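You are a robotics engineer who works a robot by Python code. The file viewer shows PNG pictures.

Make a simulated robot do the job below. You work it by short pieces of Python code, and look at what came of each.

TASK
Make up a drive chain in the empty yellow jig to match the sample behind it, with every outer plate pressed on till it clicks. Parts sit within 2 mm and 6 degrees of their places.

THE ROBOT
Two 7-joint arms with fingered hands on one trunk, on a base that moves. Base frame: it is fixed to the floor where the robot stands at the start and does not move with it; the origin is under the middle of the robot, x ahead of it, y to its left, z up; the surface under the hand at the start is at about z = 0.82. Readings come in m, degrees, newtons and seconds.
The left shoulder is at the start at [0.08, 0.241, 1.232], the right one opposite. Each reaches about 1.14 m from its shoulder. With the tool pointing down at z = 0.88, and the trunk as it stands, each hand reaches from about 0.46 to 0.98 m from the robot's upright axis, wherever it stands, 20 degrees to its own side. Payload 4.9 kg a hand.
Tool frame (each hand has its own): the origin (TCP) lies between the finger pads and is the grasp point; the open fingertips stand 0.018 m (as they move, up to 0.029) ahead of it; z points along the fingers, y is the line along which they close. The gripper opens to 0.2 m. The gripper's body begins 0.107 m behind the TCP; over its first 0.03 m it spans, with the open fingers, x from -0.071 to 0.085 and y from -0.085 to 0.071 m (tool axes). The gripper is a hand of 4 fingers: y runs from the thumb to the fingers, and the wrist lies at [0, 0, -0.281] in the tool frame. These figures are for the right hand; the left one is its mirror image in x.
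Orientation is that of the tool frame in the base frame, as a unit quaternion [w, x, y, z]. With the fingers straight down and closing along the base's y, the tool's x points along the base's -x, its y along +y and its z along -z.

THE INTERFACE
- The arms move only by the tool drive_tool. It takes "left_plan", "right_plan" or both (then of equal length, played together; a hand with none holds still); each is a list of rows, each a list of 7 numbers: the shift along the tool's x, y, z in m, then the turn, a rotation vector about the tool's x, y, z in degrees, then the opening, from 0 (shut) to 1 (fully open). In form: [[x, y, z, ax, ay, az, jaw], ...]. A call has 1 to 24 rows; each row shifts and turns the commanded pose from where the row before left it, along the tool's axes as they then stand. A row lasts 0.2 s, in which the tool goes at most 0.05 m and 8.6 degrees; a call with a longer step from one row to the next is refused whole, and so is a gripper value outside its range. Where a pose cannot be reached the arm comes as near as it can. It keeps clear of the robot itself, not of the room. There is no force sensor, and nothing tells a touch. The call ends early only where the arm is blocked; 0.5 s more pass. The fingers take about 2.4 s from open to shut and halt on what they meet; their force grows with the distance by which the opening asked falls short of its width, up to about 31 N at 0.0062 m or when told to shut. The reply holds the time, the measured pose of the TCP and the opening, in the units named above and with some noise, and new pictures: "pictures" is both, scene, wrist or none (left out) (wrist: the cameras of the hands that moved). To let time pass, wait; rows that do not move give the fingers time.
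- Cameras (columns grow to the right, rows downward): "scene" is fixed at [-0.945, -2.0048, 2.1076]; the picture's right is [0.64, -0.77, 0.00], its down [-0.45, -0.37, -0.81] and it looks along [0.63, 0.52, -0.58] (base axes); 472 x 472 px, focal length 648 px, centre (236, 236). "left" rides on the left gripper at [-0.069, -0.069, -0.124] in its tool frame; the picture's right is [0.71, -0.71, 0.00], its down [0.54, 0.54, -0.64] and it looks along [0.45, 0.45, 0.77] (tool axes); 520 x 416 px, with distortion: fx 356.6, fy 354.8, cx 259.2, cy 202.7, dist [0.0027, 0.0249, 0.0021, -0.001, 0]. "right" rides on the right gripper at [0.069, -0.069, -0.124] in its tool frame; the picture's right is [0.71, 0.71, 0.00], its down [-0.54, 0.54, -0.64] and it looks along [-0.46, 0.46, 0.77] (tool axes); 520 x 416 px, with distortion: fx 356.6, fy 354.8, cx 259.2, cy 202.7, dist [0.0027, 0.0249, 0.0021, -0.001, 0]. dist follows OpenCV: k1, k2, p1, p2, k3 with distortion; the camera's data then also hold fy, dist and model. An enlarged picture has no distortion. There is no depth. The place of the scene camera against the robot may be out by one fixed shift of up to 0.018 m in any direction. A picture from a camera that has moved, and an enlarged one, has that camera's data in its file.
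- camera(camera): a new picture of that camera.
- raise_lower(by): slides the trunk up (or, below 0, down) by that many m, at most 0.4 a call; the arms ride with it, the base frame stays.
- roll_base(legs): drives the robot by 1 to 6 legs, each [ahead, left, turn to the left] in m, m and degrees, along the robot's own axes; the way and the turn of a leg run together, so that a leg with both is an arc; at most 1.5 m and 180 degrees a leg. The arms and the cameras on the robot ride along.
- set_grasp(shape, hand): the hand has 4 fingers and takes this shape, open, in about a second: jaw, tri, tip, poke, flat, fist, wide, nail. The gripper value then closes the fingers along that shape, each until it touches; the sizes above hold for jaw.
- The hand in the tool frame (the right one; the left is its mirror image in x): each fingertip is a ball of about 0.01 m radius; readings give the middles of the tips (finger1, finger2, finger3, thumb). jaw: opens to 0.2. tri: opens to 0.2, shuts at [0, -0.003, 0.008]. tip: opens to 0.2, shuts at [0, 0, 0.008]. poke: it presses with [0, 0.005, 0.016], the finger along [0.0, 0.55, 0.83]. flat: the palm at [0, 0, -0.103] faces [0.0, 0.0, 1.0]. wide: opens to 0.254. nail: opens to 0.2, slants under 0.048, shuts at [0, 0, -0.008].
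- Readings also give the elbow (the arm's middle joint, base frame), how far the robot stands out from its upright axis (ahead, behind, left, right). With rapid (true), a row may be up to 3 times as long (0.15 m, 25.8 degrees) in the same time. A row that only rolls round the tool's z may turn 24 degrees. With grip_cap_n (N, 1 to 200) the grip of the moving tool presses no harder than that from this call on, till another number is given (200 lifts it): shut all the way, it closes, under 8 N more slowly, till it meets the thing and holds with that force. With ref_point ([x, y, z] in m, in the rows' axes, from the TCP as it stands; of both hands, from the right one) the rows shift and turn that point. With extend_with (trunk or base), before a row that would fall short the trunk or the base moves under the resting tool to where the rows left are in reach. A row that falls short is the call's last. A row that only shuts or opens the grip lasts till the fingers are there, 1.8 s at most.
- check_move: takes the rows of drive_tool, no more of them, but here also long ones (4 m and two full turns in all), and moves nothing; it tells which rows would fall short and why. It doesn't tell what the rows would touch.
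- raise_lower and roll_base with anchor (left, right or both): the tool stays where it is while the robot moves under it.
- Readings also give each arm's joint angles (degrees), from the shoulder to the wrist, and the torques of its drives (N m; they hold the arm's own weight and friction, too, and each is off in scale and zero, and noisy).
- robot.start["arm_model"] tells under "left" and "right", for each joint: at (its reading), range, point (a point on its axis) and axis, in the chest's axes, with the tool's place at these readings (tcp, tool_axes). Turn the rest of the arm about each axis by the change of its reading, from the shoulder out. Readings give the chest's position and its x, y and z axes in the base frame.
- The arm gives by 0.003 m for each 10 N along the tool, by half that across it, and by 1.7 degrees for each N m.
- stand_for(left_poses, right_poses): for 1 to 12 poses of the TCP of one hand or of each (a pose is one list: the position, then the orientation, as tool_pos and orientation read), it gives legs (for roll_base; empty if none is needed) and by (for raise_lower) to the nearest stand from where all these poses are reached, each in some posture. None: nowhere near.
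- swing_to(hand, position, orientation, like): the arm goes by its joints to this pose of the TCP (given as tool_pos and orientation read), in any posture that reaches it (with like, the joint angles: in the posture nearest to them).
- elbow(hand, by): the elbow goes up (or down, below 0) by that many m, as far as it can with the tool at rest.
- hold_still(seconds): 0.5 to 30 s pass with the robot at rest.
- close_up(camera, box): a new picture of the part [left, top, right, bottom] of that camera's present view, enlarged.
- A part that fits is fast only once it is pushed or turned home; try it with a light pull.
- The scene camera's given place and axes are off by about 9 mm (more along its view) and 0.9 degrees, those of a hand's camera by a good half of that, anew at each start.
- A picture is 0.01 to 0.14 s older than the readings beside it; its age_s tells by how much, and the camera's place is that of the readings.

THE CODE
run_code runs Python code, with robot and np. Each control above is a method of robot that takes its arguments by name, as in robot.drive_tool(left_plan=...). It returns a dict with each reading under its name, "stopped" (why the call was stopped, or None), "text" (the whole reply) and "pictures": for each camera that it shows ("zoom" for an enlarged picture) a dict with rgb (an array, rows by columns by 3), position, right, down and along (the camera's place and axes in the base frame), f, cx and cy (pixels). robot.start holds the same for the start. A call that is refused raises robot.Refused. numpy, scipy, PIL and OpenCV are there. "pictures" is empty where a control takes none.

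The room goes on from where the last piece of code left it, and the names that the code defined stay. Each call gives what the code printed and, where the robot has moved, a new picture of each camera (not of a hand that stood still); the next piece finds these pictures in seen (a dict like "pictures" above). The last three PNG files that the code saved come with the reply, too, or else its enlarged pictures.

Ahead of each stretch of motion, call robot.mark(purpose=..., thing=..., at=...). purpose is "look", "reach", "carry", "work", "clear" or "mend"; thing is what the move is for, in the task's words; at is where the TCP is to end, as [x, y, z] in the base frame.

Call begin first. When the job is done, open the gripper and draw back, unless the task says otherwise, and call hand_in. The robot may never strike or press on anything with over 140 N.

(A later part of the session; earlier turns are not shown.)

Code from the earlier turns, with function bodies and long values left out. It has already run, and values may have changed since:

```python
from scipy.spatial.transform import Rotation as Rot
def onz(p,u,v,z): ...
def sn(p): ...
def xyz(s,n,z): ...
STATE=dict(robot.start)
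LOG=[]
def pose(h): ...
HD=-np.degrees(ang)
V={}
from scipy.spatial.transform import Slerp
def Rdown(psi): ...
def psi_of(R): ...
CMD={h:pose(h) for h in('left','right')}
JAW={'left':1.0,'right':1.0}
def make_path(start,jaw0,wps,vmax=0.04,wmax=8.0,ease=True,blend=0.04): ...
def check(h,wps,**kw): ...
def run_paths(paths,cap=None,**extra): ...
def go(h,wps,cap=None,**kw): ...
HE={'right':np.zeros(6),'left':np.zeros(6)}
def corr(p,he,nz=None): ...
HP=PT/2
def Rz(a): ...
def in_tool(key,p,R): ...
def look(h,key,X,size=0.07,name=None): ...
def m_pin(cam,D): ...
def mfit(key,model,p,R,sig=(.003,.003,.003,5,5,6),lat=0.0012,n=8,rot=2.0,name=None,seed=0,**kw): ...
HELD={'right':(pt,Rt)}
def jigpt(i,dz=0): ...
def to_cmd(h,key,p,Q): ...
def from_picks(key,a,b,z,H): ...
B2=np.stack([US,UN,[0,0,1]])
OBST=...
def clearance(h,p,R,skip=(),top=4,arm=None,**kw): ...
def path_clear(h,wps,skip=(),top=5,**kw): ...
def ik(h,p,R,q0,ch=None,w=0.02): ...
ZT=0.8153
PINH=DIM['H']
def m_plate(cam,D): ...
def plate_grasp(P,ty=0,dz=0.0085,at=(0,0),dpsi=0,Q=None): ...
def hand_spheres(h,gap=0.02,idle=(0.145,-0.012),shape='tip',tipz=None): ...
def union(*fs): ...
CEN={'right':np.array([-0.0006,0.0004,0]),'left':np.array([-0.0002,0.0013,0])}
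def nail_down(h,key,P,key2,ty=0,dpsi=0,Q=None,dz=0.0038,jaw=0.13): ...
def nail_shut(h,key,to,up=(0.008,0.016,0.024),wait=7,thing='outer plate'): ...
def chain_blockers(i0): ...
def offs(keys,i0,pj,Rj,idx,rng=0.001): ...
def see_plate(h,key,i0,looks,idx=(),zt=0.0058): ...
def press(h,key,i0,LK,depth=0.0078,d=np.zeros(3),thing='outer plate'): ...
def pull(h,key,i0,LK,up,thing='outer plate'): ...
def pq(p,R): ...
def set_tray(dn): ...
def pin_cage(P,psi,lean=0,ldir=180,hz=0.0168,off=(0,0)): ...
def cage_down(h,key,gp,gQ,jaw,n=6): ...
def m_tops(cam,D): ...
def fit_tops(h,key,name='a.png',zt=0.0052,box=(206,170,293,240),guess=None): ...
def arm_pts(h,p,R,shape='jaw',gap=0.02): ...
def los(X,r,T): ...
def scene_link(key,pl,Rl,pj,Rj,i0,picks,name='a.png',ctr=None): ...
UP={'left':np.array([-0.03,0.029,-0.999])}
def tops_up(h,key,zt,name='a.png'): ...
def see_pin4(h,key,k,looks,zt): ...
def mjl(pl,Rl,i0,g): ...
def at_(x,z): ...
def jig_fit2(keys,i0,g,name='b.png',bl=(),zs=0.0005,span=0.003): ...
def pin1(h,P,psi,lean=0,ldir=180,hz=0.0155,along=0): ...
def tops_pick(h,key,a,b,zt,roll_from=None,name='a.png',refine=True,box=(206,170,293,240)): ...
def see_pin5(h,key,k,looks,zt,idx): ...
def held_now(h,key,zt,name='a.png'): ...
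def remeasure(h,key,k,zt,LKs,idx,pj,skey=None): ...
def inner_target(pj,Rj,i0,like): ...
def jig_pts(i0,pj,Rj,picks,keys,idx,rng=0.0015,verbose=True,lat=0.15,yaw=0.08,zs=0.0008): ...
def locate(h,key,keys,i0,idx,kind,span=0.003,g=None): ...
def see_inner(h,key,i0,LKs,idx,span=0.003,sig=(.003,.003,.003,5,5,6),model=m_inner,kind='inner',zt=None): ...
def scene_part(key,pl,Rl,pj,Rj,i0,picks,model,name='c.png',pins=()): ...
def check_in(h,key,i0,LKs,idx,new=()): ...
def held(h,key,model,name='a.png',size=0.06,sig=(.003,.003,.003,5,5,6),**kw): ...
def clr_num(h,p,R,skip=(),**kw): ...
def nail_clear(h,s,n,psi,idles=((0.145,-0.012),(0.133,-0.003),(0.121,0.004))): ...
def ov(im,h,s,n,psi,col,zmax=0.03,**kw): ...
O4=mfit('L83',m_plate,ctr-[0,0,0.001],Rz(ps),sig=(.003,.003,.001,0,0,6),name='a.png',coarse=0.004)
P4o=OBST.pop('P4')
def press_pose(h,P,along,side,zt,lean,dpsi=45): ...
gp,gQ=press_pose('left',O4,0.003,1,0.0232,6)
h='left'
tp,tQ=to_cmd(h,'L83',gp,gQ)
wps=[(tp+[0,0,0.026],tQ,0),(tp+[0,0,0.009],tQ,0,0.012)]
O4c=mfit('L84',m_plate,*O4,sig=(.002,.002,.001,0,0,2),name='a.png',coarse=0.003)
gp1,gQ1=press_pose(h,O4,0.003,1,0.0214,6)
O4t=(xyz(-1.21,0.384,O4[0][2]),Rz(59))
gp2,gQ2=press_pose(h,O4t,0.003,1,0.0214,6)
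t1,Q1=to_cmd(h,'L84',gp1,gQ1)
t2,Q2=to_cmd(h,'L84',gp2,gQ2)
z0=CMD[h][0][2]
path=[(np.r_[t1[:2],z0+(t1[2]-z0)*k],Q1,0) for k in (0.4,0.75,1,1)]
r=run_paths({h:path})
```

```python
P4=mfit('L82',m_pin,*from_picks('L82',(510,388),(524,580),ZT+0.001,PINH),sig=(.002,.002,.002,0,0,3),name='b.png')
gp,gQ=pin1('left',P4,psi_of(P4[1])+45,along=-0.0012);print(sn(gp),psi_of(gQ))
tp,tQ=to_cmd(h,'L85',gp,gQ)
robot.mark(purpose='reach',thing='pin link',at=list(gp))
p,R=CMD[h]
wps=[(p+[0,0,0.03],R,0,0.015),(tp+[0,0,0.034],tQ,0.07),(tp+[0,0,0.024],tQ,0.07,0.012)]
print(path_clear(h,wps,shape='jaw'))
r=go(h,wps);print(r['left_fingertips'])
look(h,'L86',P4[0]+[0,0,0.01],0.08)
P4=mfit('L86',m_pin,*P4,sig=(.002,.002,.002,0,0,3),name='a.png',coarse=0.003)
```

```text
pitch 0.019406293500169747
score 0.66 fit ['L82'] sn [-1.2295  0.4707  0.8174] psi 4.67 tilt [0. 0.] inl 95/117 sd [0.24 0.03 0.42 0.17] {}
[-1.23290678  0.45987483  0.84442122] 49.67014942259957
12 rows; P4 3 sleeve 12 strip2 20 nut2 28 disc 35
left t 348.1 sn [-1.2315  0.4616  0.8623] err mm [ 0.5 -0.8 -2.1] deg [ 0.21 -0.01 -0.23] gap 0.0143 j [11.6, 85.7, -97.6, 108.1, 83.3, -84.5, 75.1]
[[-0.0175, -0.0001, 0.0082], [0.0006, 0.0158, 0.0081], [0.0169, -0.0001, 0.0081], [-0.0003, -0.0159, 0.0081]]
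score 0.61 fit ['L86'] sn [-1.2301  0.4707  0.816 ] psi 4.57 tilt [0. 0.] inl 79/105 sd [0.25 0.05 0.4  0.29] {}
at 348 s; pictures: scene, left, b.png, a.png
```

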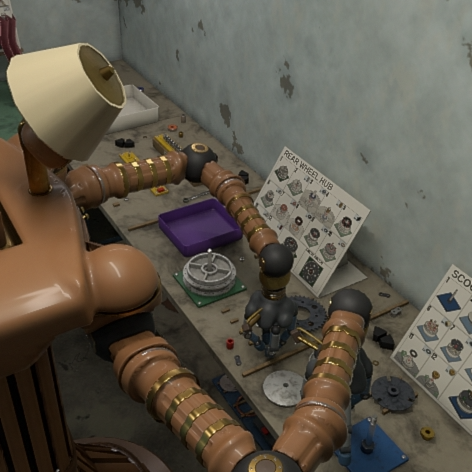

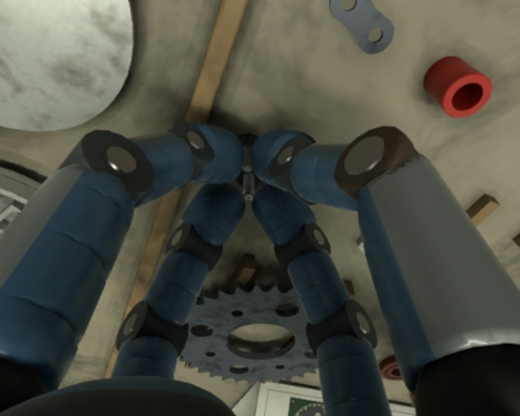

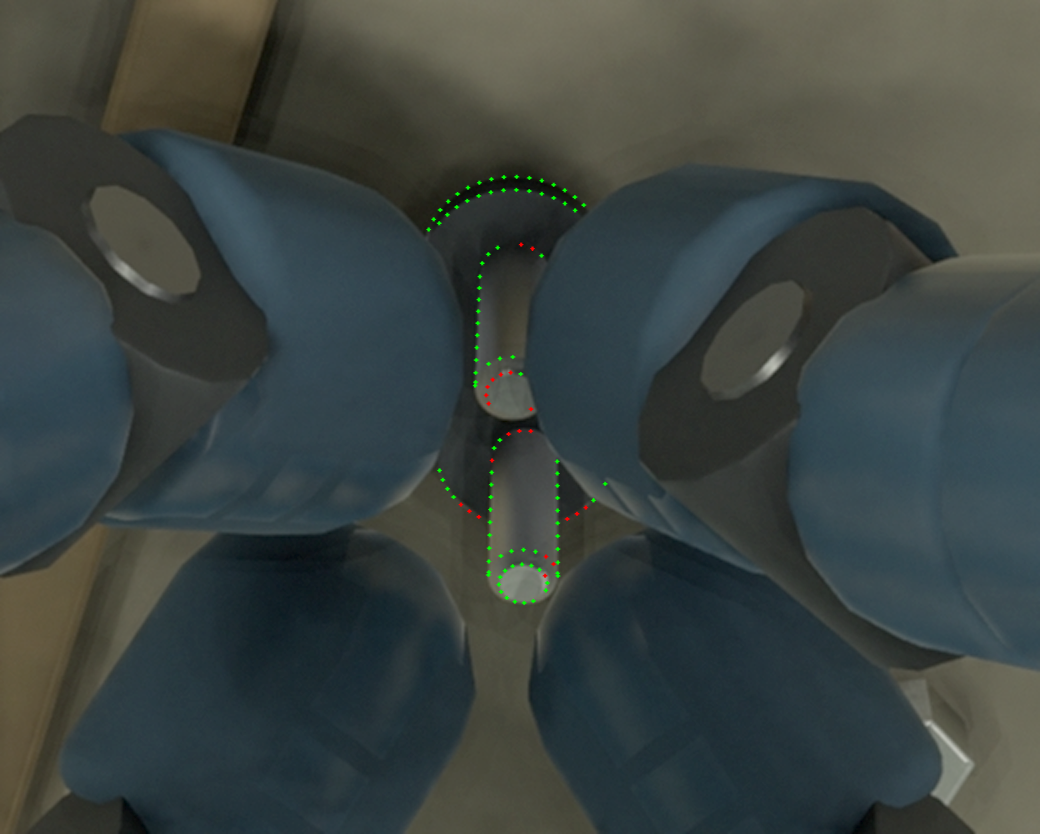

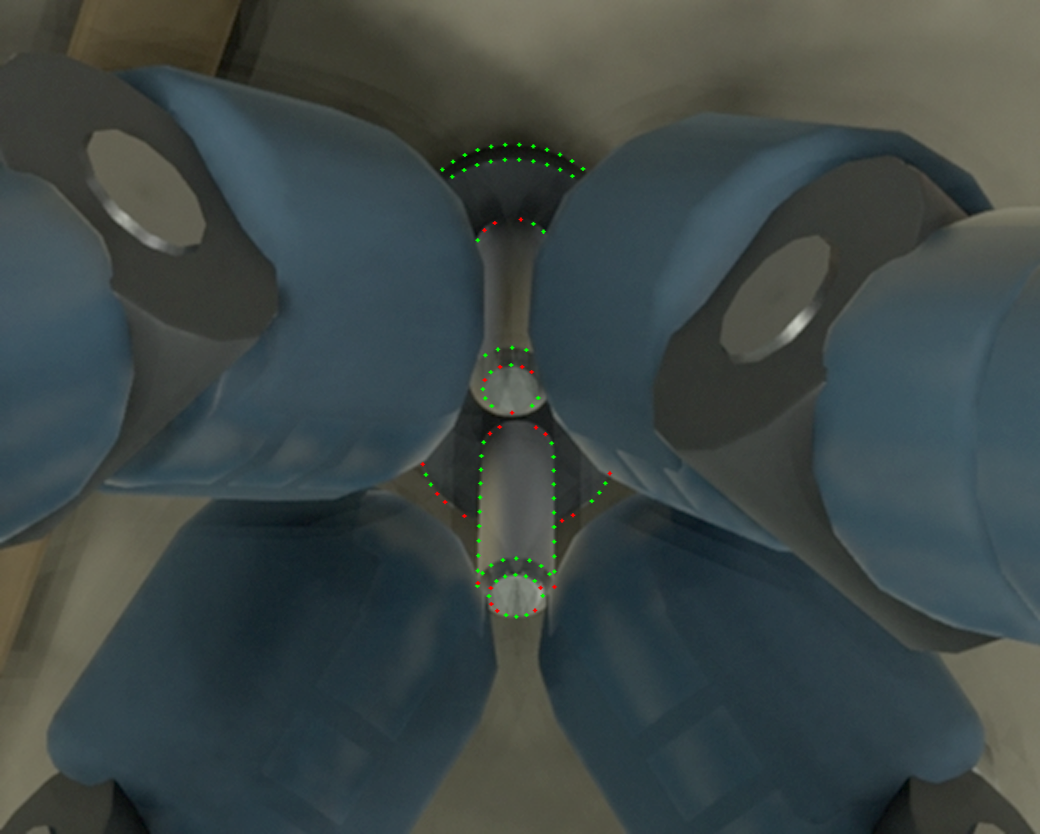

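```python
c=corr(V['L86_n'],HE['left'])
a=onz(c,348,3,ZT+0.0024);b=onz(c,375,35,ZT+0.0024);print('O4',sn((a+b)/2),np.linalg.norm(a-b),np.degrees(np.arctan2(*(b-a)[[1,0]])))
O4=((a+b)/2-[0,0,0.001],Rz(np.degrees(np.arctan2(*(b-a)[[1,0]]))))
gp,gQ=pin1('left',P4,psi_of(P4[1])+45,along=-0.0012)
OBST.pop('P4')
cage_down(h,'L86',gp,gQ,0.07)
look(h,'L87',P4[0]+[0,0,0.01],0.07)
P4=mfit('L87',m_pin,*P4,sig=(.002,.002,.002,0,0,3),name='a.png',coarse=0.002)
pt,Rt=in_tool('L87',*P4);print('near pin at grip height',np.round((pt+Rt@[-HP,0,0.0155])*1e3,2))
```

```text
O4 [-1.21244645  0.38339345  0.8177    ] 0.01890507428487522 52.79801639658017
left t 349.6 sn [-1.2337  0.4604  0.8434] err mm [-0.7 -1.8 -0.7] deg [-0.08 -0.19 -0.19] gap 0.0144 j [11.7, 84.1, -99.5, 107.8, 81.1, -82.6, 75.2]
[[-0.0162, 0.0005, 0.0084], [0.0006, 0.0158, 0.0081], [0.0169, -0.0001, 0.0081], [-0.0003, -0.0159, 0.0081]]
score 0.64 fit ['L87'] sn [-1.23    0.4711  0.8153] psi 4.65 tilt [0. 0.] inl 80/94 sd [0.33 0.03 0.41 0.16] {}
near pin at grip height [ 0.92  3.31 12.03]
at 350 s; pictures: scene, left, a.png
```

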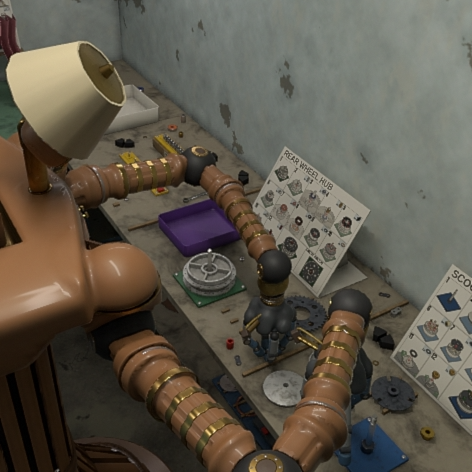

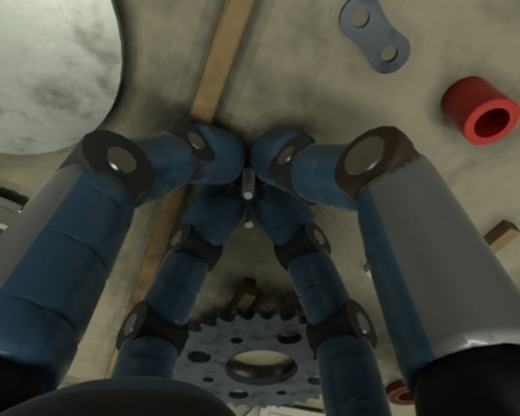

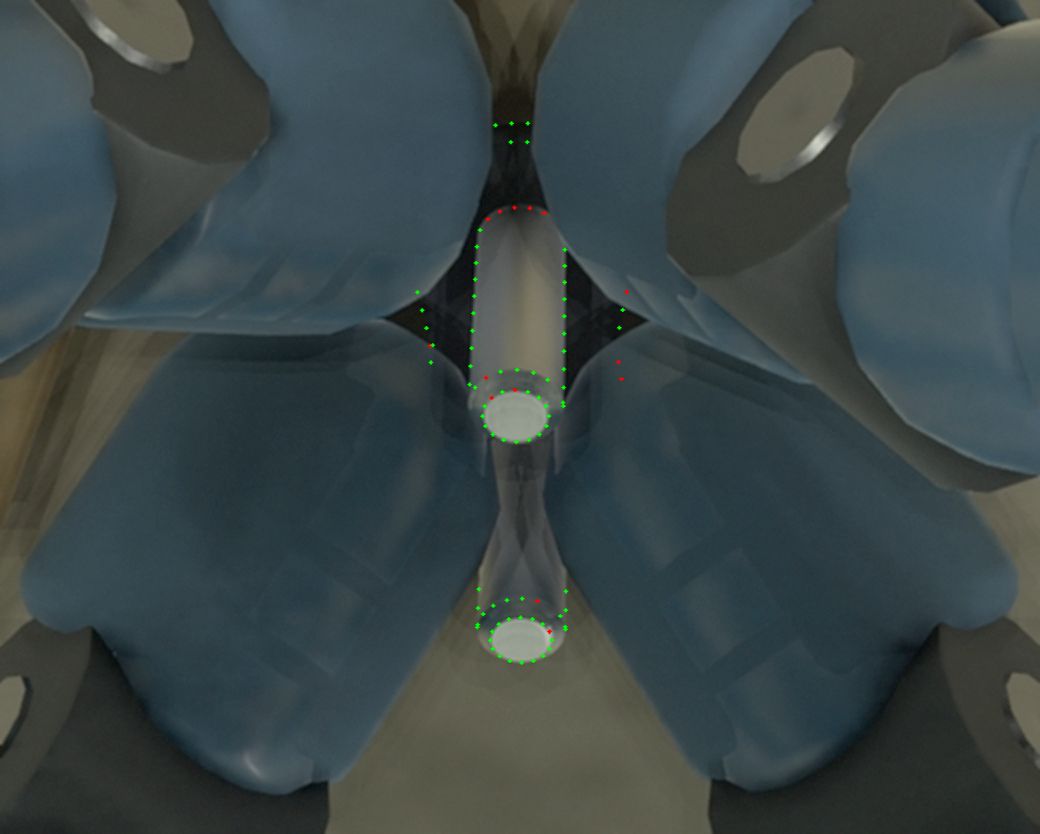

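```python
p,R=CMD[h];r=run_paths({h:[(p,R,0)]*5},cap=5);print(r[h+'_fingertips'])
robot.mark(purpose='carry',thing='pin link',at=list(jigpt(11.5,0.03)))
r=run_paths({h:[(p+[0,0,z],R,0) for z in (0.006,0.014,0.026,0.04)]});print(r[h+'_fingertips'])
UP[h]=np.array([0,0,-1.])
HELD[h]=tops_pick(h,'L88',(505,264),(508,612),0.0051)
print(np.round(HELD[h][0]*1e3,2),np.round(HELD[h][1],3))
```

```text
left t 351.2 sn [-1.2337  0.4605  0.8434] err mm [-0.6 -1.8 -0.7] deg [-0.08 -0.19 -0.19] gap 0.0015 j [11.7, 84.1, -99.5, 107.8, 81.1, -82.6, 75.2]
[[-0.0102, 0.0003, 0.0081], [-0.0004, 0.0096, 0.0074], [0.0096, 0.0008, 0.0077], [-0.0009, -0.0103, 0.0073]]
left t 352.4 sn [-1.2331  0.4599  0.8846] err mm [-1.  -1.1  0.5] deg [-0.18 -0.24 -0.19] gap 0.0015 j [12.0, 87.2, -96.3, 109.2, 84.9, -84.8, 75.6]
[[-0.0102, 0.0003, 0.0081], [-0.0004, 0.0096, 0.0074], [0.0096, 0.0008, 0.0077], [-0.0009, -0.0103, 0.0073]]
picks (np.float64(499.0), np.float64(258.0)) (np.float64(506.5), np.float64(612.5)) tops [-1.24  1.22  5.1 ] [12.23 14.67  5.68] yaw 45.0 up [ 0.022  0.022 -1.   ]
[ 5.03  7.49 26.69] [[ 0.707  0.707  0.022]
 [ 0.706 -0.707  0.022]
 [ 0.031 -0.    -1.   ]]
at 352 s; pictures: scene, left, a.png
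```

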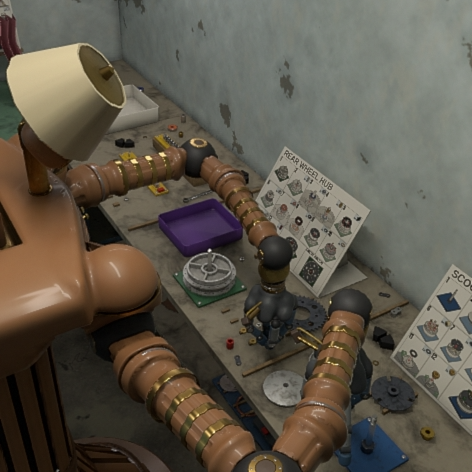

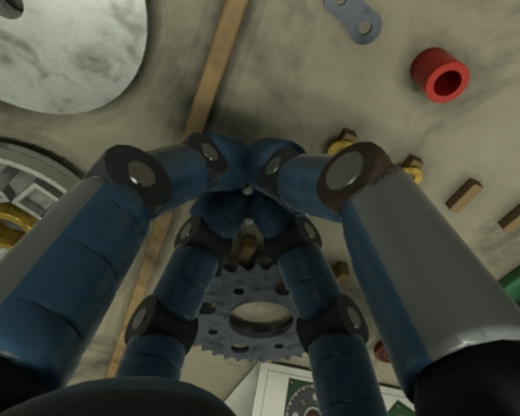

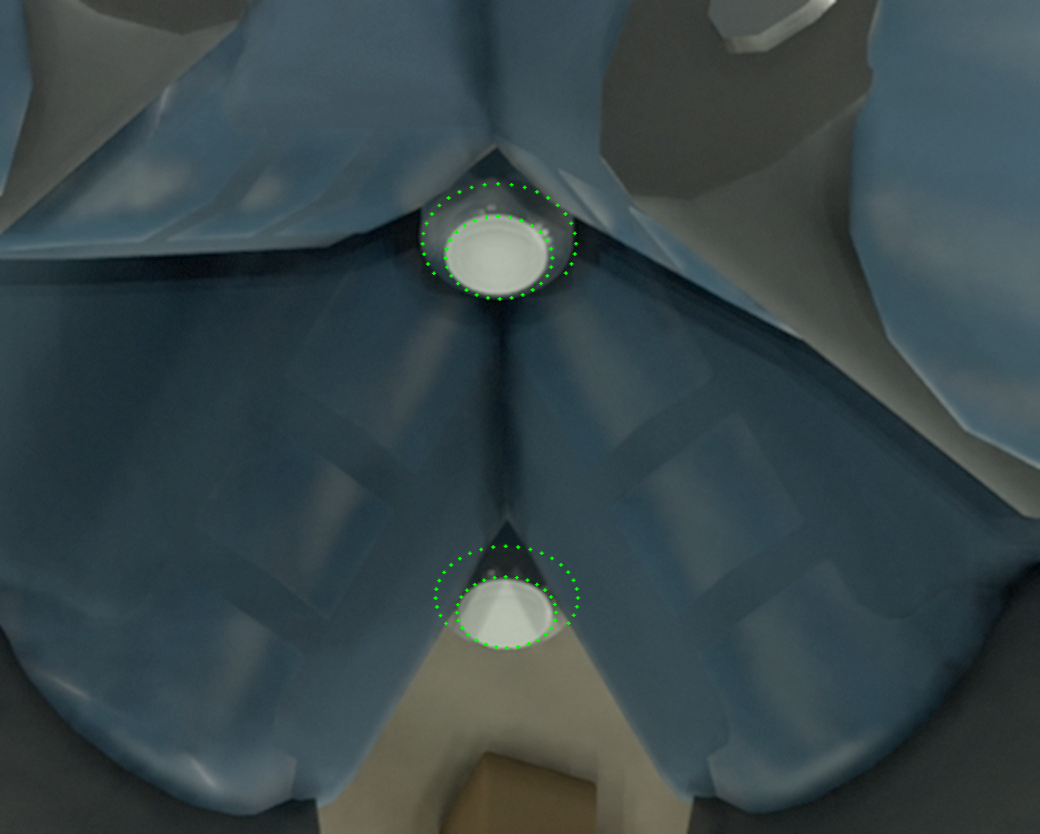

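```python
HELD['left']=tops_pick('left','L88',(499,258),(506.5,612.5),0.0060,name=None)
wl=[(xyz(-1.18,0.46,1.0),Rdown(45),0),(xyz(-0.80,0.47,1.03),Rdown(-40),0)]
print(path_clear('left',wl,shape='jaw'),check('left',wl)[:60])
go('left',wl,vmax=0.035)
h='right'
c=corr(V['L88_n'] if 'L88_n' in V else V['L87_n'],HE['left'])
c=corr(V['L87_n'],HE['left']);a=onz(c,360,18,ZT+0.0024);b=onz(c,389,52,ZT+0.0024);print('O4',sn((a+b)/2),np.linalg.norm(a-b),np.degrees(np.arctan2(*(b-a)[[1,0]])))
for ps in (52,54,56,58,60): print(ps,nail_clear(h,-1.2115,0.3835,ps))
gp,gQ=plate_grasp((xyz(-1.2115,0.3835,ZT+0.0015),Rz(57.5)),dz=0.0038,at=CEN[h][:2])
wr=[(xyz(-1.30,0.39,0.97),gQ,0.13),(gp+[0,0,0.07],gQ,0.13),(gp+[0,0,0.030],gQ,0.13,0.02)]
print(path_clear(h,wr,shape='nail'),check(h,wr)[:60])
```

```text
picks (np.float64(496.5), np.float64(253.5)) (np.float64(506.0), np.float64(613.0)) tops [-0.99  1.64  6.  ] [12.55 15.04  6.18] yaw 44.7 up [ 0.007  0.007 -1.   ]
16 rows; axle 43 strip2 52 nut2 54 disc 60 nut4 64 every row is in reach
left fingertips at the last pose, as n
left t 356.4 sn [-0.7999  0.4698  1.0303] err mm [-0.2  0.2  0.3] deg [0.   0.   0.01] gap 0.0021 j [68.9, 91.8, -79.7, 127.9, 97.7, -96.9, -51.9]
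O4 [-1.2126571   0.38301843  0.8177    ] 0.018631221961135713 52.91504220754996
52 (-0.0017320891513641998, 'rest2')
54 (0.0026355678409367336, 'rest2')
56 (0.007330642123254403, 'rest2')
58 (0.012160548040623867, 'rest2')
60 (0.012290222644423759, 'disc')
14 rows; disc 25 rest2 31 sleeve 34 nut2 40 strip2 40 every row is in reach
right fingertips at the last pose, as
at 356 s; pictures: scene, left
```

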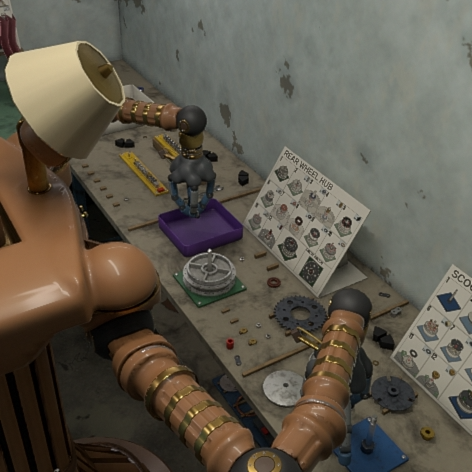

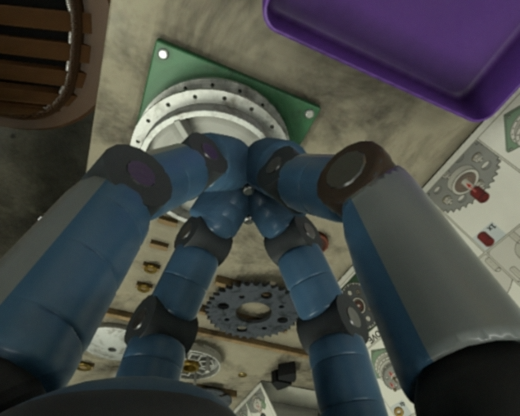

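```python
robot.mark(purpose='mend',thing='dropped outer plate',at=list(gp))
wr=[(xyz(-1.30,0.39,0.96),gQ,0.13),(gp+[0,0,0.06],gQ,0.13),(gp+[0,0,0.016],gQ,0.13,0.018)]
r=go(h,wr);print(r[h+'_fingertips'])
look(h,'R72',xyz(-1.2115,0.3835,ZT),0.08)
O4=mfit('R72',m_plate,xyz(-1.2115,0.3835,ZT+0.0015),Rz(53),sig=(.003,.003,.002,0,0,4),name='a.png',coarse=0.005)
print(np.round(in_tool('R72',*O4)[0]*1e3,2))
```

```text
right t 360.5 sn [-1.2086  0.3804  0.8349] err mm [-2.   3.  -1.7] deg [-0.16  0.05  0.24] gap 0.0255 j [41.4, 87.1, -107.5, 136.2, 74.9, -80.2, 110.4]
[[0.1467, 0.0, -0.0125], [-0.0001, 0.022, -0.008], [-0.1463, 0.0002, -0.0131], [-0.0005, -0.0224, -0.0083]]
score 0.89 fit ['R72'] sn [-1.2113  0.3847  0.8152] psi 51.60 tilt [0. 0.] inl 136/137 sd [0.05 0.15 0.21 0.15] {}
[-0.55  3.04 19.33]
at 360 s; pictures: scene, right, a.png
```

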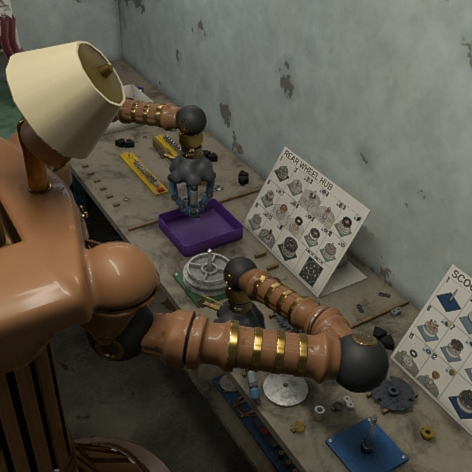

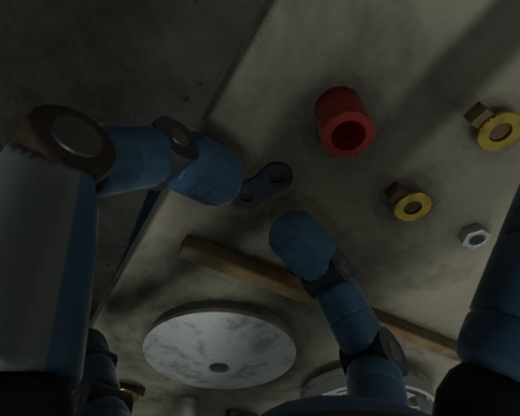

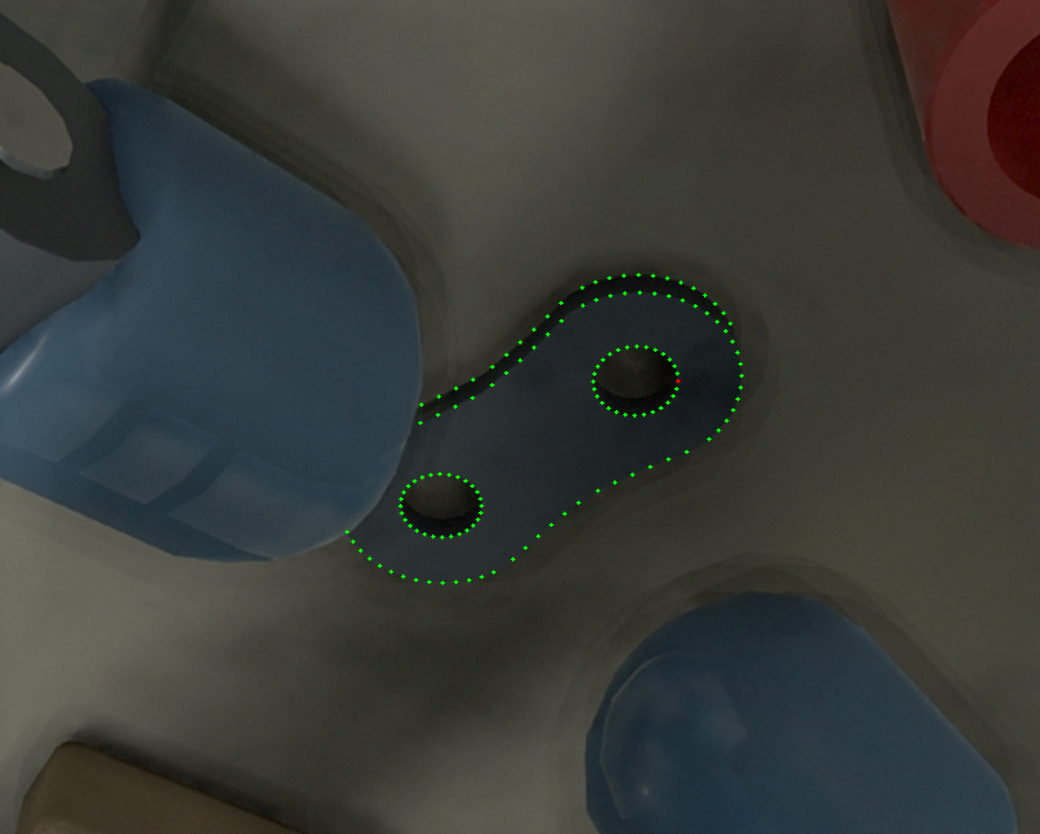

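```python
O4b=nail_down(h,'R72',O4,'R73',dpsi=56.5-psi_of(O4[1]),dz=0.0036)
```

```text
right t 361.7 sn [-1.2086  0.3854  0.822 ] err mm [0.4 2.8 1.1] deg [-0.04  0.18  0.29] gap 0.0267 j [41.4, 85.9, -108.9, 135.0, 73.3, -79.9, 110.7]
[[0.1467, 0.0, -0.0125], [-0.0001, 0.022, -0.008], [-0.1463, 0.0002, -0.0131], [-0.0005, -0.0224, -0.0083]]
score 0.86 fit ['R73'] sn [-1.2111  0.3854  0.8175] psi 51.64 tilt [0. 0.] inl 140/145 sd [0.03 0.12 0.16 0.12] {}
in tool [-0.95 -0.64  5.16]
at 362 s; pictures: scene, right, a.png
```

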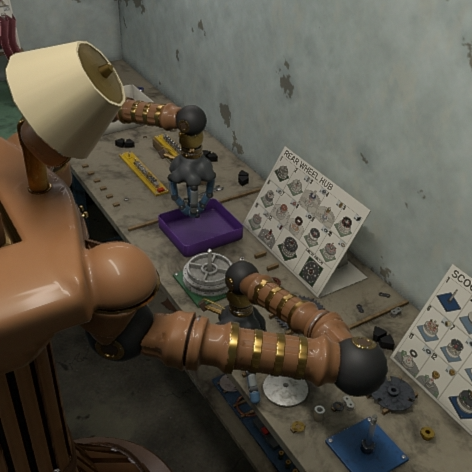

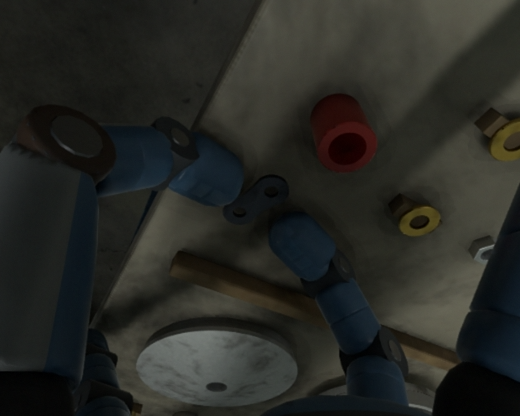

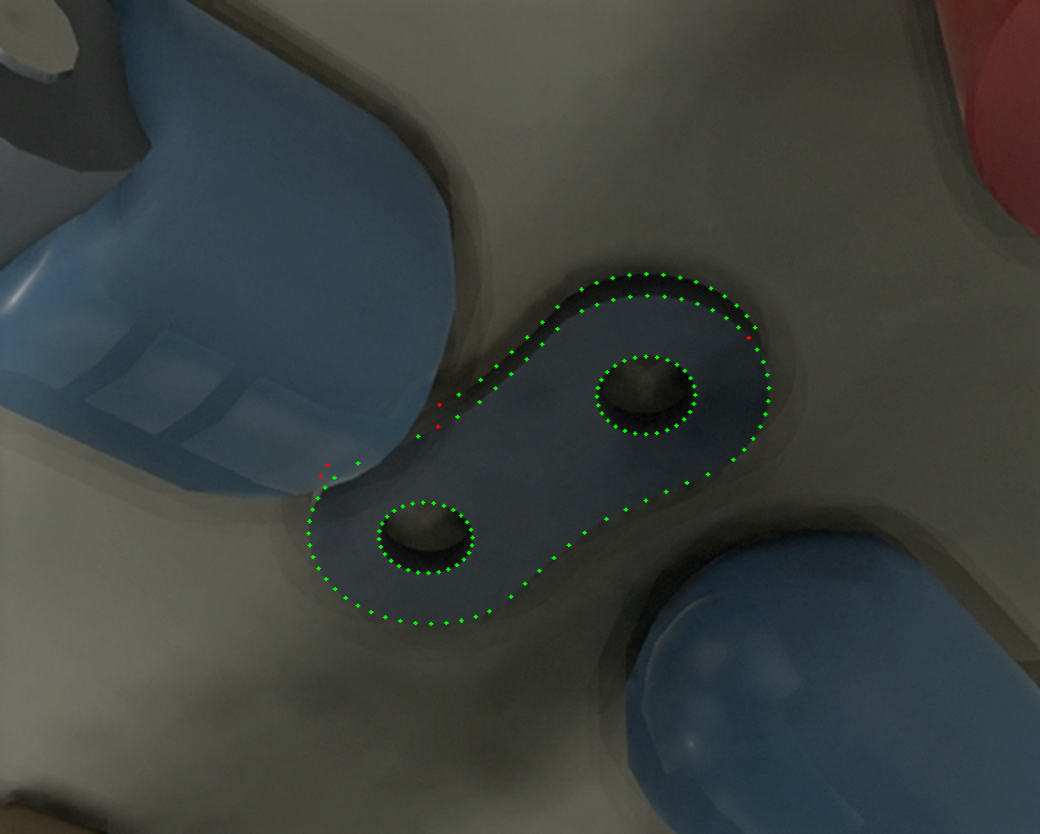

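```python
HELD[h]=(np.array([-0.0005,0.0003,0.0052]),np.diag([1.,-1,-1]))
Ph=nail_shut(h,'R74',jigpt(5.5,0.02),up=(0.008,0.016,0.024,0.032))
```

```text
right t 363.5 sn [-1.2078  0.3848  0.8233] err mm [0.1 3.8 2.4] deg [-0.03 -0.08  0.39] gap 0.009 j [41.6, 85.9, -108.7, 135.2, 73.3, -79.7, 110.6]
[[0.1345, -0.0001, -0.004], [0.0001, 0.0155, -0.0079], [-0.1371, 0.0007, -0.0049], [-0.0001, -0.0145, -0.0077]]
right t 364.7 sn [-1.2103  0.3849  0.8522] err mm [-0.6  1.4 -0.7] deg [-0.19  0.23  0.29] gap 0.009 j [41.9, 87.9, -105.5, 136.4, 77.0, -81.0, 110.6]
[[0.1269, 0.0004, 0.0019], [0.0001, 0.0155, -0.0079], [-0.1317, 0.0002, -0.0019], [-0.0001, -0.0145, -0.0077]]
score 0.79 fit ['R74'] sn [-1.2136  0.3856  0.8462] psi 57.06 tilt [0.2 1.1] inl 84/91 sd [0.12 0.49 0.6  0.69 0.66 0.45] {}
in tool mm [-1.09  0.01  5.32] yaw -0.3 up [-0.006  0.021 -1.   ] pin a top [-10.73   0.5  -15.93]
at 365 s; pictures: scene, right, b.png
```

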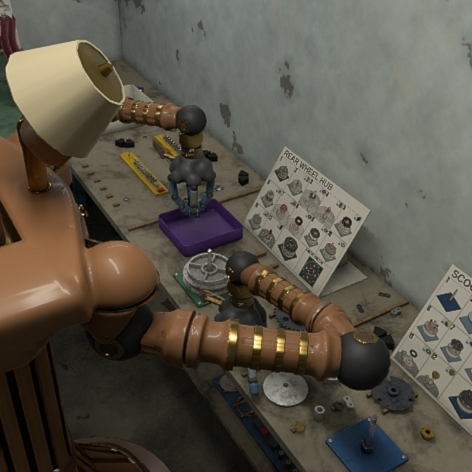

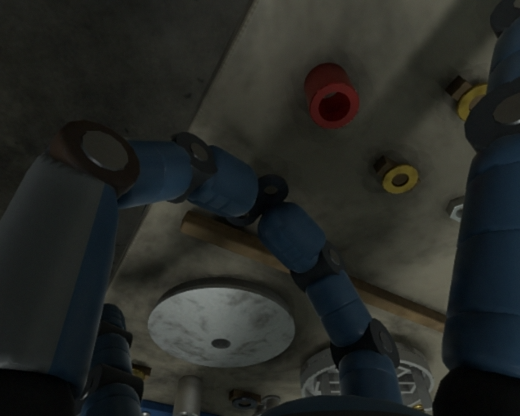

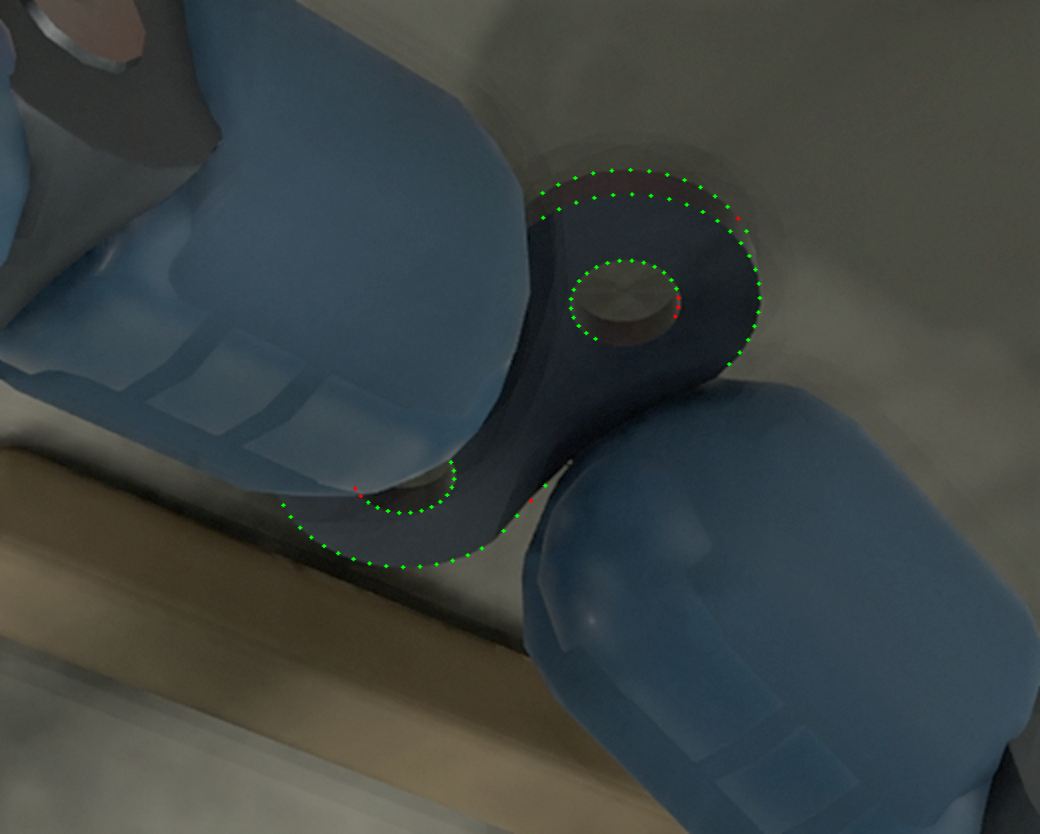

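```python
def from_stand(s,n,hd,p,R):
    b=STATE['robot x, y, heading'];t=xyz(s,n,0);D=Rz(b[2]-hd)
    return np.r_[b[:2],0]+D@(p-t),D@R
def reach_at(s,n,hd,h,p,R):
    p2,R2=from_stand(s,n,hd,p,R);qq,e=ik(h,p2,R2,np.array(STATE[h+'_joint angles'],float));return np.round(qq),round(e,4)
print(STATE['stands out'],STATE['chest position'],STATE['trunk travel left (down, up)'])
for st in [(-0.25,0.02,HD+10),(-0.20,0.02,HD+10),(-0.16,0.02,HD+5),(-0.12,0.02,HD)]:
    print(st)
    print(' pl3',reach_at(*st,'right',jigpt(5.5,0.025),Rdown(71.7)))
    print(' O1 ',reach_at(*st,'right',xyz(-0.153,0.8366,ZT+0.005),Rdown(98)))
    print(' P4 ',reach_at(*st,'left',jigpt(12,0.035),Rdown(-63)))
print([ (e['time'],np.round(sn(np.r_[e['robot x, y, heading'][:2],0]),3),e['robot x, y, heading'][2]) for i,e in enumerate(LOG) if i==0 or np.linalg.norm(np.array(e['robot x, y, heading'])-LOG[i-1]['robot x, y, heading'])>0.03 and abs(e['robot x, y, heading'][0]-LOG[i-1]['robot x, y, heading'][0])+abs(e['robot x, y, heading'][1]-LOG[i-1]['robot x, y, heading'][1])>0.02])
```

```text
[0.597, 0.3, 0.722, 0.588] [-0.3977, -1.034, 1.2372] [-0.253, 0.587]
(-0.25, 0.02, np.float64(-8.316782603123904))
 pl3 (array([  41.,   88., -104.,  123.,   81.,  -79.,   94.]), np.float64(0.0019))
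 O1  (array([ 16.,  83., -98.,  63.,  87., -80.,  31.]), np.float64(0.0158))
 P4  (array([ 30.,  80., -96., 115.,  79., -89., -59.]), np.float64(0.0024))
(-0.2, 0.02, np.float64(-8.316782603123904))
 pl3 (array([  48.,   89., -105.,  127.,   80.,  -78.,   90.]), np.float64(0.002))
 O1  (array([ 22.,  83., -99.,  69.,  87., -79.,  31.]), np.float64(0.0134))
 P4  (array([ 24.,  80., -96., 113.,  79., -89., -55.]), np.float64(0.0029))
(-0.16, 0.02, np.float64(-13.316782603123904))
 pl3 (array([  46.,   89., -105.,  125.,   81.,  -78.,   85.]), np.float64(0.0022))
 O1  (array([ 19.,  83., -98.,  67.,  87., -79.,  27.]), np.float64(0.0147))
 P4  (array([ 25.,  80., -95., 114.,  78., -89., -50.]), np.float64(0.0028))
(-0.12, 0.02, np.float64(-18.316782603123904))
 pl3 (array([  45.,   89., -105.,  123.,   81.,  -78.,   79.]), np.float64(0.0025))
 O1  (array([ 15.,  83., -98.,  64.,  87., -80.,  23.]), np.float64(0.0164))
 P4  (array([ 26.,  79., -95., 115.,  78., -90., -45.]), np.float64(0.0027))
[(2.3, array([-0.221, -0.027,  0.   ]), -18.5), (62.0, array([-0.308, -0.029,  0.   ]), -18.3), (219.6, array([-0.174,  0.032,  0.   ]), -42.7), (327.1, array([-1.112, -0.059,  0.   ]), -18.5)]
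at 365 s; pictures: none, as the robot has not moved
```

```python
ST=(-0.21,0.02,HD+8)
p2,R2=from_stand(*ST,np.r_[jigpt(5.5,0)[:2],1.005],Rdown(71.7));print(sn(p2),psi_of(R2))
wr=[(CMD[h][0]+xyz(0,0.03,0.04),CMD[h][1],0,0.02),(p2,R2,0,0.025)]
print(path_clear(h,wr,shape='nail',idle=(0.121,0.004)),check(h,wr)[:30])
robot.mark(purpose='carry',thing='outer plate',at=list(jigpt(5.5,0.02)))
r=go(h,wr);print(r[h+'_fingertips'])
def travel_clear(s,n,hd,kw={'left':dict(shape='jaw',gap=0.002),'right':dict(shape='nail',gap=0.008,idle=(0.121,0.004))}):
    b=STATE['robot x, y, heading'];b0=np.r_[b[:2],0];t=xyz(s,n,0)
    for hh in('left','right'):
        best={}
        p,R=pose(hh);C,rr=hand_spheres(hh,**kw[hh]);X=C@R.T+p;e=np.array(STATE[hh+'_elbow']);w=p+R@[0,0,-0.281]
        X=np.vstack([X,e+(w-e)*np.linspace(0,1,10)[:,None]]);rr=np.r_[rr,np.linspace(0.075,0.055,10)]
        for u in np.linspace(0,1,60):
            P=((X-b0)@Rz((hd-b[2])*u).T+b0+(t-b0)*u)@B2.T
            for k,f in OBST.items(): best[k]=min(best.get(k,9),float((f(P)-rr).min()))
        print(hh,' '.join('%s %.0f'%(k,v*1e3) for k,v in sorted(best.items(),key=lambda kv:kv[1])[:4]))
travel_clear(*ST)
```

```text
[-1.23278076  0.46853909  1.005     ] 63.51678260312391
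10 rows; disc 14 rest2 22 sleeve 33 nut1 34 nut2 46 every row is in reach
right fi
right t 367.2 sn [-1.2309  0.4677  1.0036] err mm [-0.2  2.1 -1.4] deg [-0.1  -0.06  0.08] gap 0.0001 j [45.0, 98.4, -87.0, 127.1, 98.2, -87.3, 89.9]
[[0.1384, 0.0004, -0.0064], [-0.0003, 0.0092, -0.008], [-0.1415, 0.0001, -0.0095], [0.0001, -0.0079, -0.008]]
left cloths -24 axle 98 white 124 hub 125
right axle 34 hub 99 purple 119 jig pins 137
at 367 s; pictures: scene, right
```

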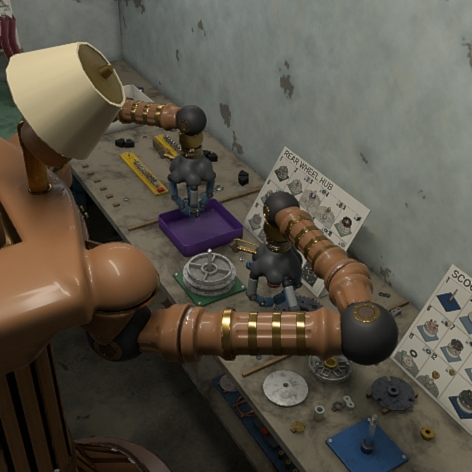

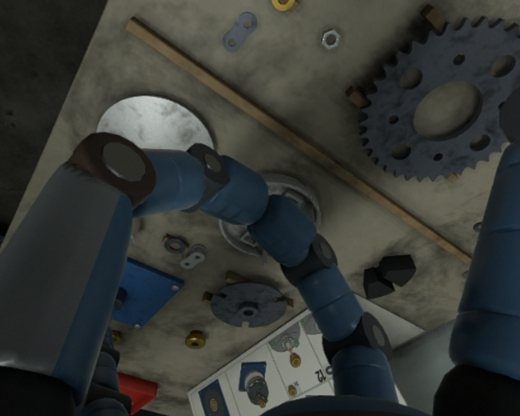

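```python
for k,v in V.items():
    if k.startswith('R') and not k.endswith('_n') and 'state' in v:
        s_=v['state'];t_=s_['time']
        if 120<t_<140 or 186<t_<202 or t_>329:
            cm=v.get('cmd');pz=s_['right_tool_pos'][2]
            print(k,t_,'z',pz,'cmd-z err',None if cm is None else round((pz-cm[0][2])*1e3,1),'gap',s_['right_finger_gap'],'chest z',s_['chest position'][2],'tq',s_['right_joint torques'])
for e in LOG:
    if 120<e['time']<138 or 186<e['time']<200 or e['time']>358: print(e['time'],np.round(sn(np.array(e['right_tool_pos'])),4),e['right_finger_gap'],e['chest position'][2])
```

```text
R31 121.6 z 0.8623 cmd-z err -1.1 gap 0.0424 chest z 1.2327 tq [-0.84, 26.28, 11.41, 5.88, 0.22, 0.16, -0.02]
R32 123.7 z 0.8296 cmd-z err -0.4 gap 0.0249 chest z 1.2327 tq [0.04, 24.95, 11.07, 7.91, 0.31, 0.14, -0.01]
R33 124.7 z 0.8224 cmd-z err -0.8 gap 0.0249 chest z 1.2327 tq [-0.87, 25.92, 11.39, 8.51, 0.26, 0.12, -0.13]
R34 125.4 z 0.8205 cmd-z err 0.8 gap 0.0257 chest z 1.2329 tq [0.8, 23.89, 9.12, 7.6, 0.16, 0.04, 0.01]
R35 126.7 z 0.8413 cmd-z err -2.4 gap 0.0 chest z 1.2328 tq [-1.61, 25.35, 11.2, 6.62, 0.18, 0.01, -0.1]
R36 129.1 z 0.8209 cmd-z err 0.4 gap 0.0269 chest z 1.2329 tq [-0.44, 25.12, 10.85, 7.17, -0.03, -0.06, -0.1]
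R37 129.8 z 0.8207 cmd-z err 0.2 gap 0.014 chest z 1.2328 tq [0.07, 25.38, 10.47, 7.34, 0.42, 0.04, -0.04]
R38 130.9 z 0.8217 cmd-z err 1.2 gap 0.0079 chest z 1.2328 tq [0.66, 24.6, 9.73, 6.29, 0.03, -0.14, -0.05]
R39 131.9 z 0.8447 cmd-z err 0.2 gap 0.0071 chest z 1.2328 tq [-0.55, 26.33, 10.81, 6.63, 0.34, -0.12, -0.14]
R40 137.4 z 0.8647 cmd-z err 0.6 gap 0.0079 chest z 1.2309 tq [-0.72, 32.57, 15.37, 5.95, 0.44, 0.09, -0.13]
R40k 137.4 z 0.8647 cmd-z err 0.6 gap 0.0079 chest z 1.2309 tq [-0.72, 32.57, 15.37, 5.95, 0.44, 0.09, -0.13]
R40m 137.4 z 0.8647 cmd-z err 0.6 gap 0.0079 chest z 1.2309 tq [-0.72, 32.57, 15.37, 5.95, 0.44, 0.09, -0.13]
R41 138.6 z 0.8545 cmd-z err 0.4 gap 0.0078 chest z 1.2331 tq [-0.26, 33.7, 14.89, 6.31, 0.48, -0.04, 0.02]
R41k 138.6 z 0.8545 cmd-z err 0.4 gap 0.0078 chest z 1.2331 tq [-0.26, 33.7, 14.89, 6.31, 0.48, -0.04, 0.02]
R41m 138.6 z 0.8545 cmd-z err 0.4 gap 0.0078 chest z 1.2331 tq [-0.26, 33.7, 14.89, 6.31, 0.48, -0.04, 0.02]
R42 139.5 z 0.852 cmd-z err 0.9 gap 0.008 chest z 1.2332 tq [-0.71, 31.75, 13.66, 4.95, 0.1, 0.05, -0.05]
R42k 139.5 z 0.852 cmd-z err 0.9 gap 0.008 chest z 1.2332 tq [-0.71, 31.75, 13.66, 4.95, 0.1, 0.05, -0.05]
R42m 139.5 z 0.852 cmd-z err 0.9 gap 0.008 chest z 1.2332 tq [-0.71, 31.75, 13.66, 4.95, 0.1, 0.05, -0.05]
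R53 187.4 z 0.928 cmd-z err 0.0 gap 0.1947 chest z 1.2297 tq [-0.3, 46.93, 11.31, 3.1, 0.42, -0.09, -0.05]
R54 191.5 z 0.8312 cmd-z err 0.5 gap 0.0256 chest z 1.2324 tq [0.02, 48.21, 10.81, 4.6, 0.21, -0.01, -0.04]
R55 192.6 z 0.8203 cmd-z err 1.6 gap 0.0267 chest z 1.2324 tq [-1.25, 44.42, 10.73, 4.37, 0.45, 0.06, -0.11]
R56 195.6 z 0.8446 cmd-z err 1.9 gap 0.0085 chest z 1.2334 tq [-1.46, 47.64, 11.24, 4.19, 0.43, -0.16, -0.14]
R57 199.7 z 0.8604 cmd-z err -0.3 gap 0.0081 chest z 1.2349 tq [-0.72, 33.29, 14.42, 5.74, 0.46, -0.08, -0.23]
R57k 199.7 z 0.8604 cmd-z err -0.3 gap 0.0081 chest z 1.2349 tq [-0.72, 33.29, 14.42, 5.74, 0.46, -0.08, -0.23]
R57m 199.7 z 0.8604 cmd-z err -0.3 gap 0.0081 chest z 1.2349 tq [-0.72, 33.29, 14.42, 5.74, 0.46, -0.08, -0.23]
R58 201.4 z 0.8528 cmd-z err 0.2 gap 0.0081 chest z 1.2349 tq [-0.6, 33.71, 15.45, 6.15, 0.48, -0.11, -0.23]
R58k 201.4 z 0.8528 cmd-z err 0.2 gap 0.0081 chest z 1.2349 tq [-0.6, 33.71, 15.45, 6.15, 0.48, -0.11, -0.23]
R58m 201.4 z 0.8528 cmd-z err 0.2 gap 0.0081 chest z 1.2349 tq [-0.6, 33.71, 15.45, 6.15, 0.48, -0.11, -0.23]
R67 329.8 z 0.8676 cmd-z err -0.4 gap 0.027 chest z 1.236 tq [0.38, 30.98, 13.76, 4.7, 0.22, 0.04, -0.09]
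R67k 329.8 z 0.8676 cmd-z err -0.4 gap 0.027 chest z 1.236 tq [0.38, 30.98, 13.76, 4.7, 0.22, 0.04, -0.09]
R68 332.6 z 0.8216 cmd-z err 1.3 gap 0.027 chest z 1.2353 tq [-1.48, 29.89, 13.0, 4.84, 0.01, 0.11, -0.07]
R69 334.5 z 0.8219 cmd-z err 1.6 gap 0.0094 chest z 1.2353 tq [0.1, 27.91, 11.06, 5.3, 1.49, 0.01, -0.05]
R70 335.9 z 0.8541 cmd-z err -0.2 gap 0.0094 chest z 1.2321 tq [-0.32, 29.88, 12.83, 2.98, 0.3, -0.07, -0.15]
R72 360.5 z 0.8349 cmd-z err -1.7 gap 0.0255 chest z 1.2347 tq [0.29, 26.32, 11.03, 6.16, 0.28, 0.01, -0.2]
R73 361.7 z 0.822 cmd-z err 1.1 gap 0.0267 chest z 1.2348 tq [-0.72, 27.46, 10.65, 6.8, 0.69, 0.21, -0.22]
R74 364.7 z 0.8522 cmd-z err -0.7 gap 0.009 chest z 1.2372 tq [-1.47, 27.42, 11.12, 6.09, 0.36, 0.13, -0.16]
121.6 [-0.7263  0.393   0.8623] 0.0424 1.2327
123.7 [-0.7239  0.3923  0.8296] 0.0249 1.2327
124.7 [-0.7244  0.3949  0.8224] 0.0249 1.2327
125.4 [-0.7247  0.3953  0.8205] 0.0257 1.2329
126.7 [-0.7257  0.3947  0.8413] 0.0 1.2328
129.1 [-0.7241  0.3955  0.8209] 0.0269 1.2329
129.8 [-0.7245  0.3955  0.8207] 0.014 1.2328
130.9 [-0.7255  0.396   0.8217] 0.0079 1.2328
131.9 [-0.7255  0.3965  0.8447] 0.0071 1.2328
137.4 [-0.3299  0.5566  0.8647] 0.0079 1.2309
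186.5 [-0.3734  0.828   0.928 ] 0.1049 1.2297
187.4 [-0.3733  0.8282  0.928 ] 0.1947 1.2297
191.5 [-0.3742  0.8393  0.8312] 0.0256 1.2324
192.6 [-0.3737  0.8413  0.8203] 0.0267 1.2324
194.5 [-0.3742  0.8419  0.8221] 0.0085 1.2335
195.6 [-0.3735  0.8405  0.8446] 0.0085 1.2334
199.7 [-0.2884  0.5592  0.8604] 0.0081 1.2349
360.5 [-1.2086  0.3804  0.8349] 0.0255 1.2347
361.7 [-1.2086  0.3854  0.822 ] 0.0267 1.2348
363.5 [-1.2078  0.3848  0.8233] 0.009 1.2348
364.7 [-1.2103  0.3849  0.8522] 0.009 1.2372
367.2 [-1.2309  0.4677  1.0036] 0.0001 1.2332
at 367 s; pictures: none, as the robot has not moved
```

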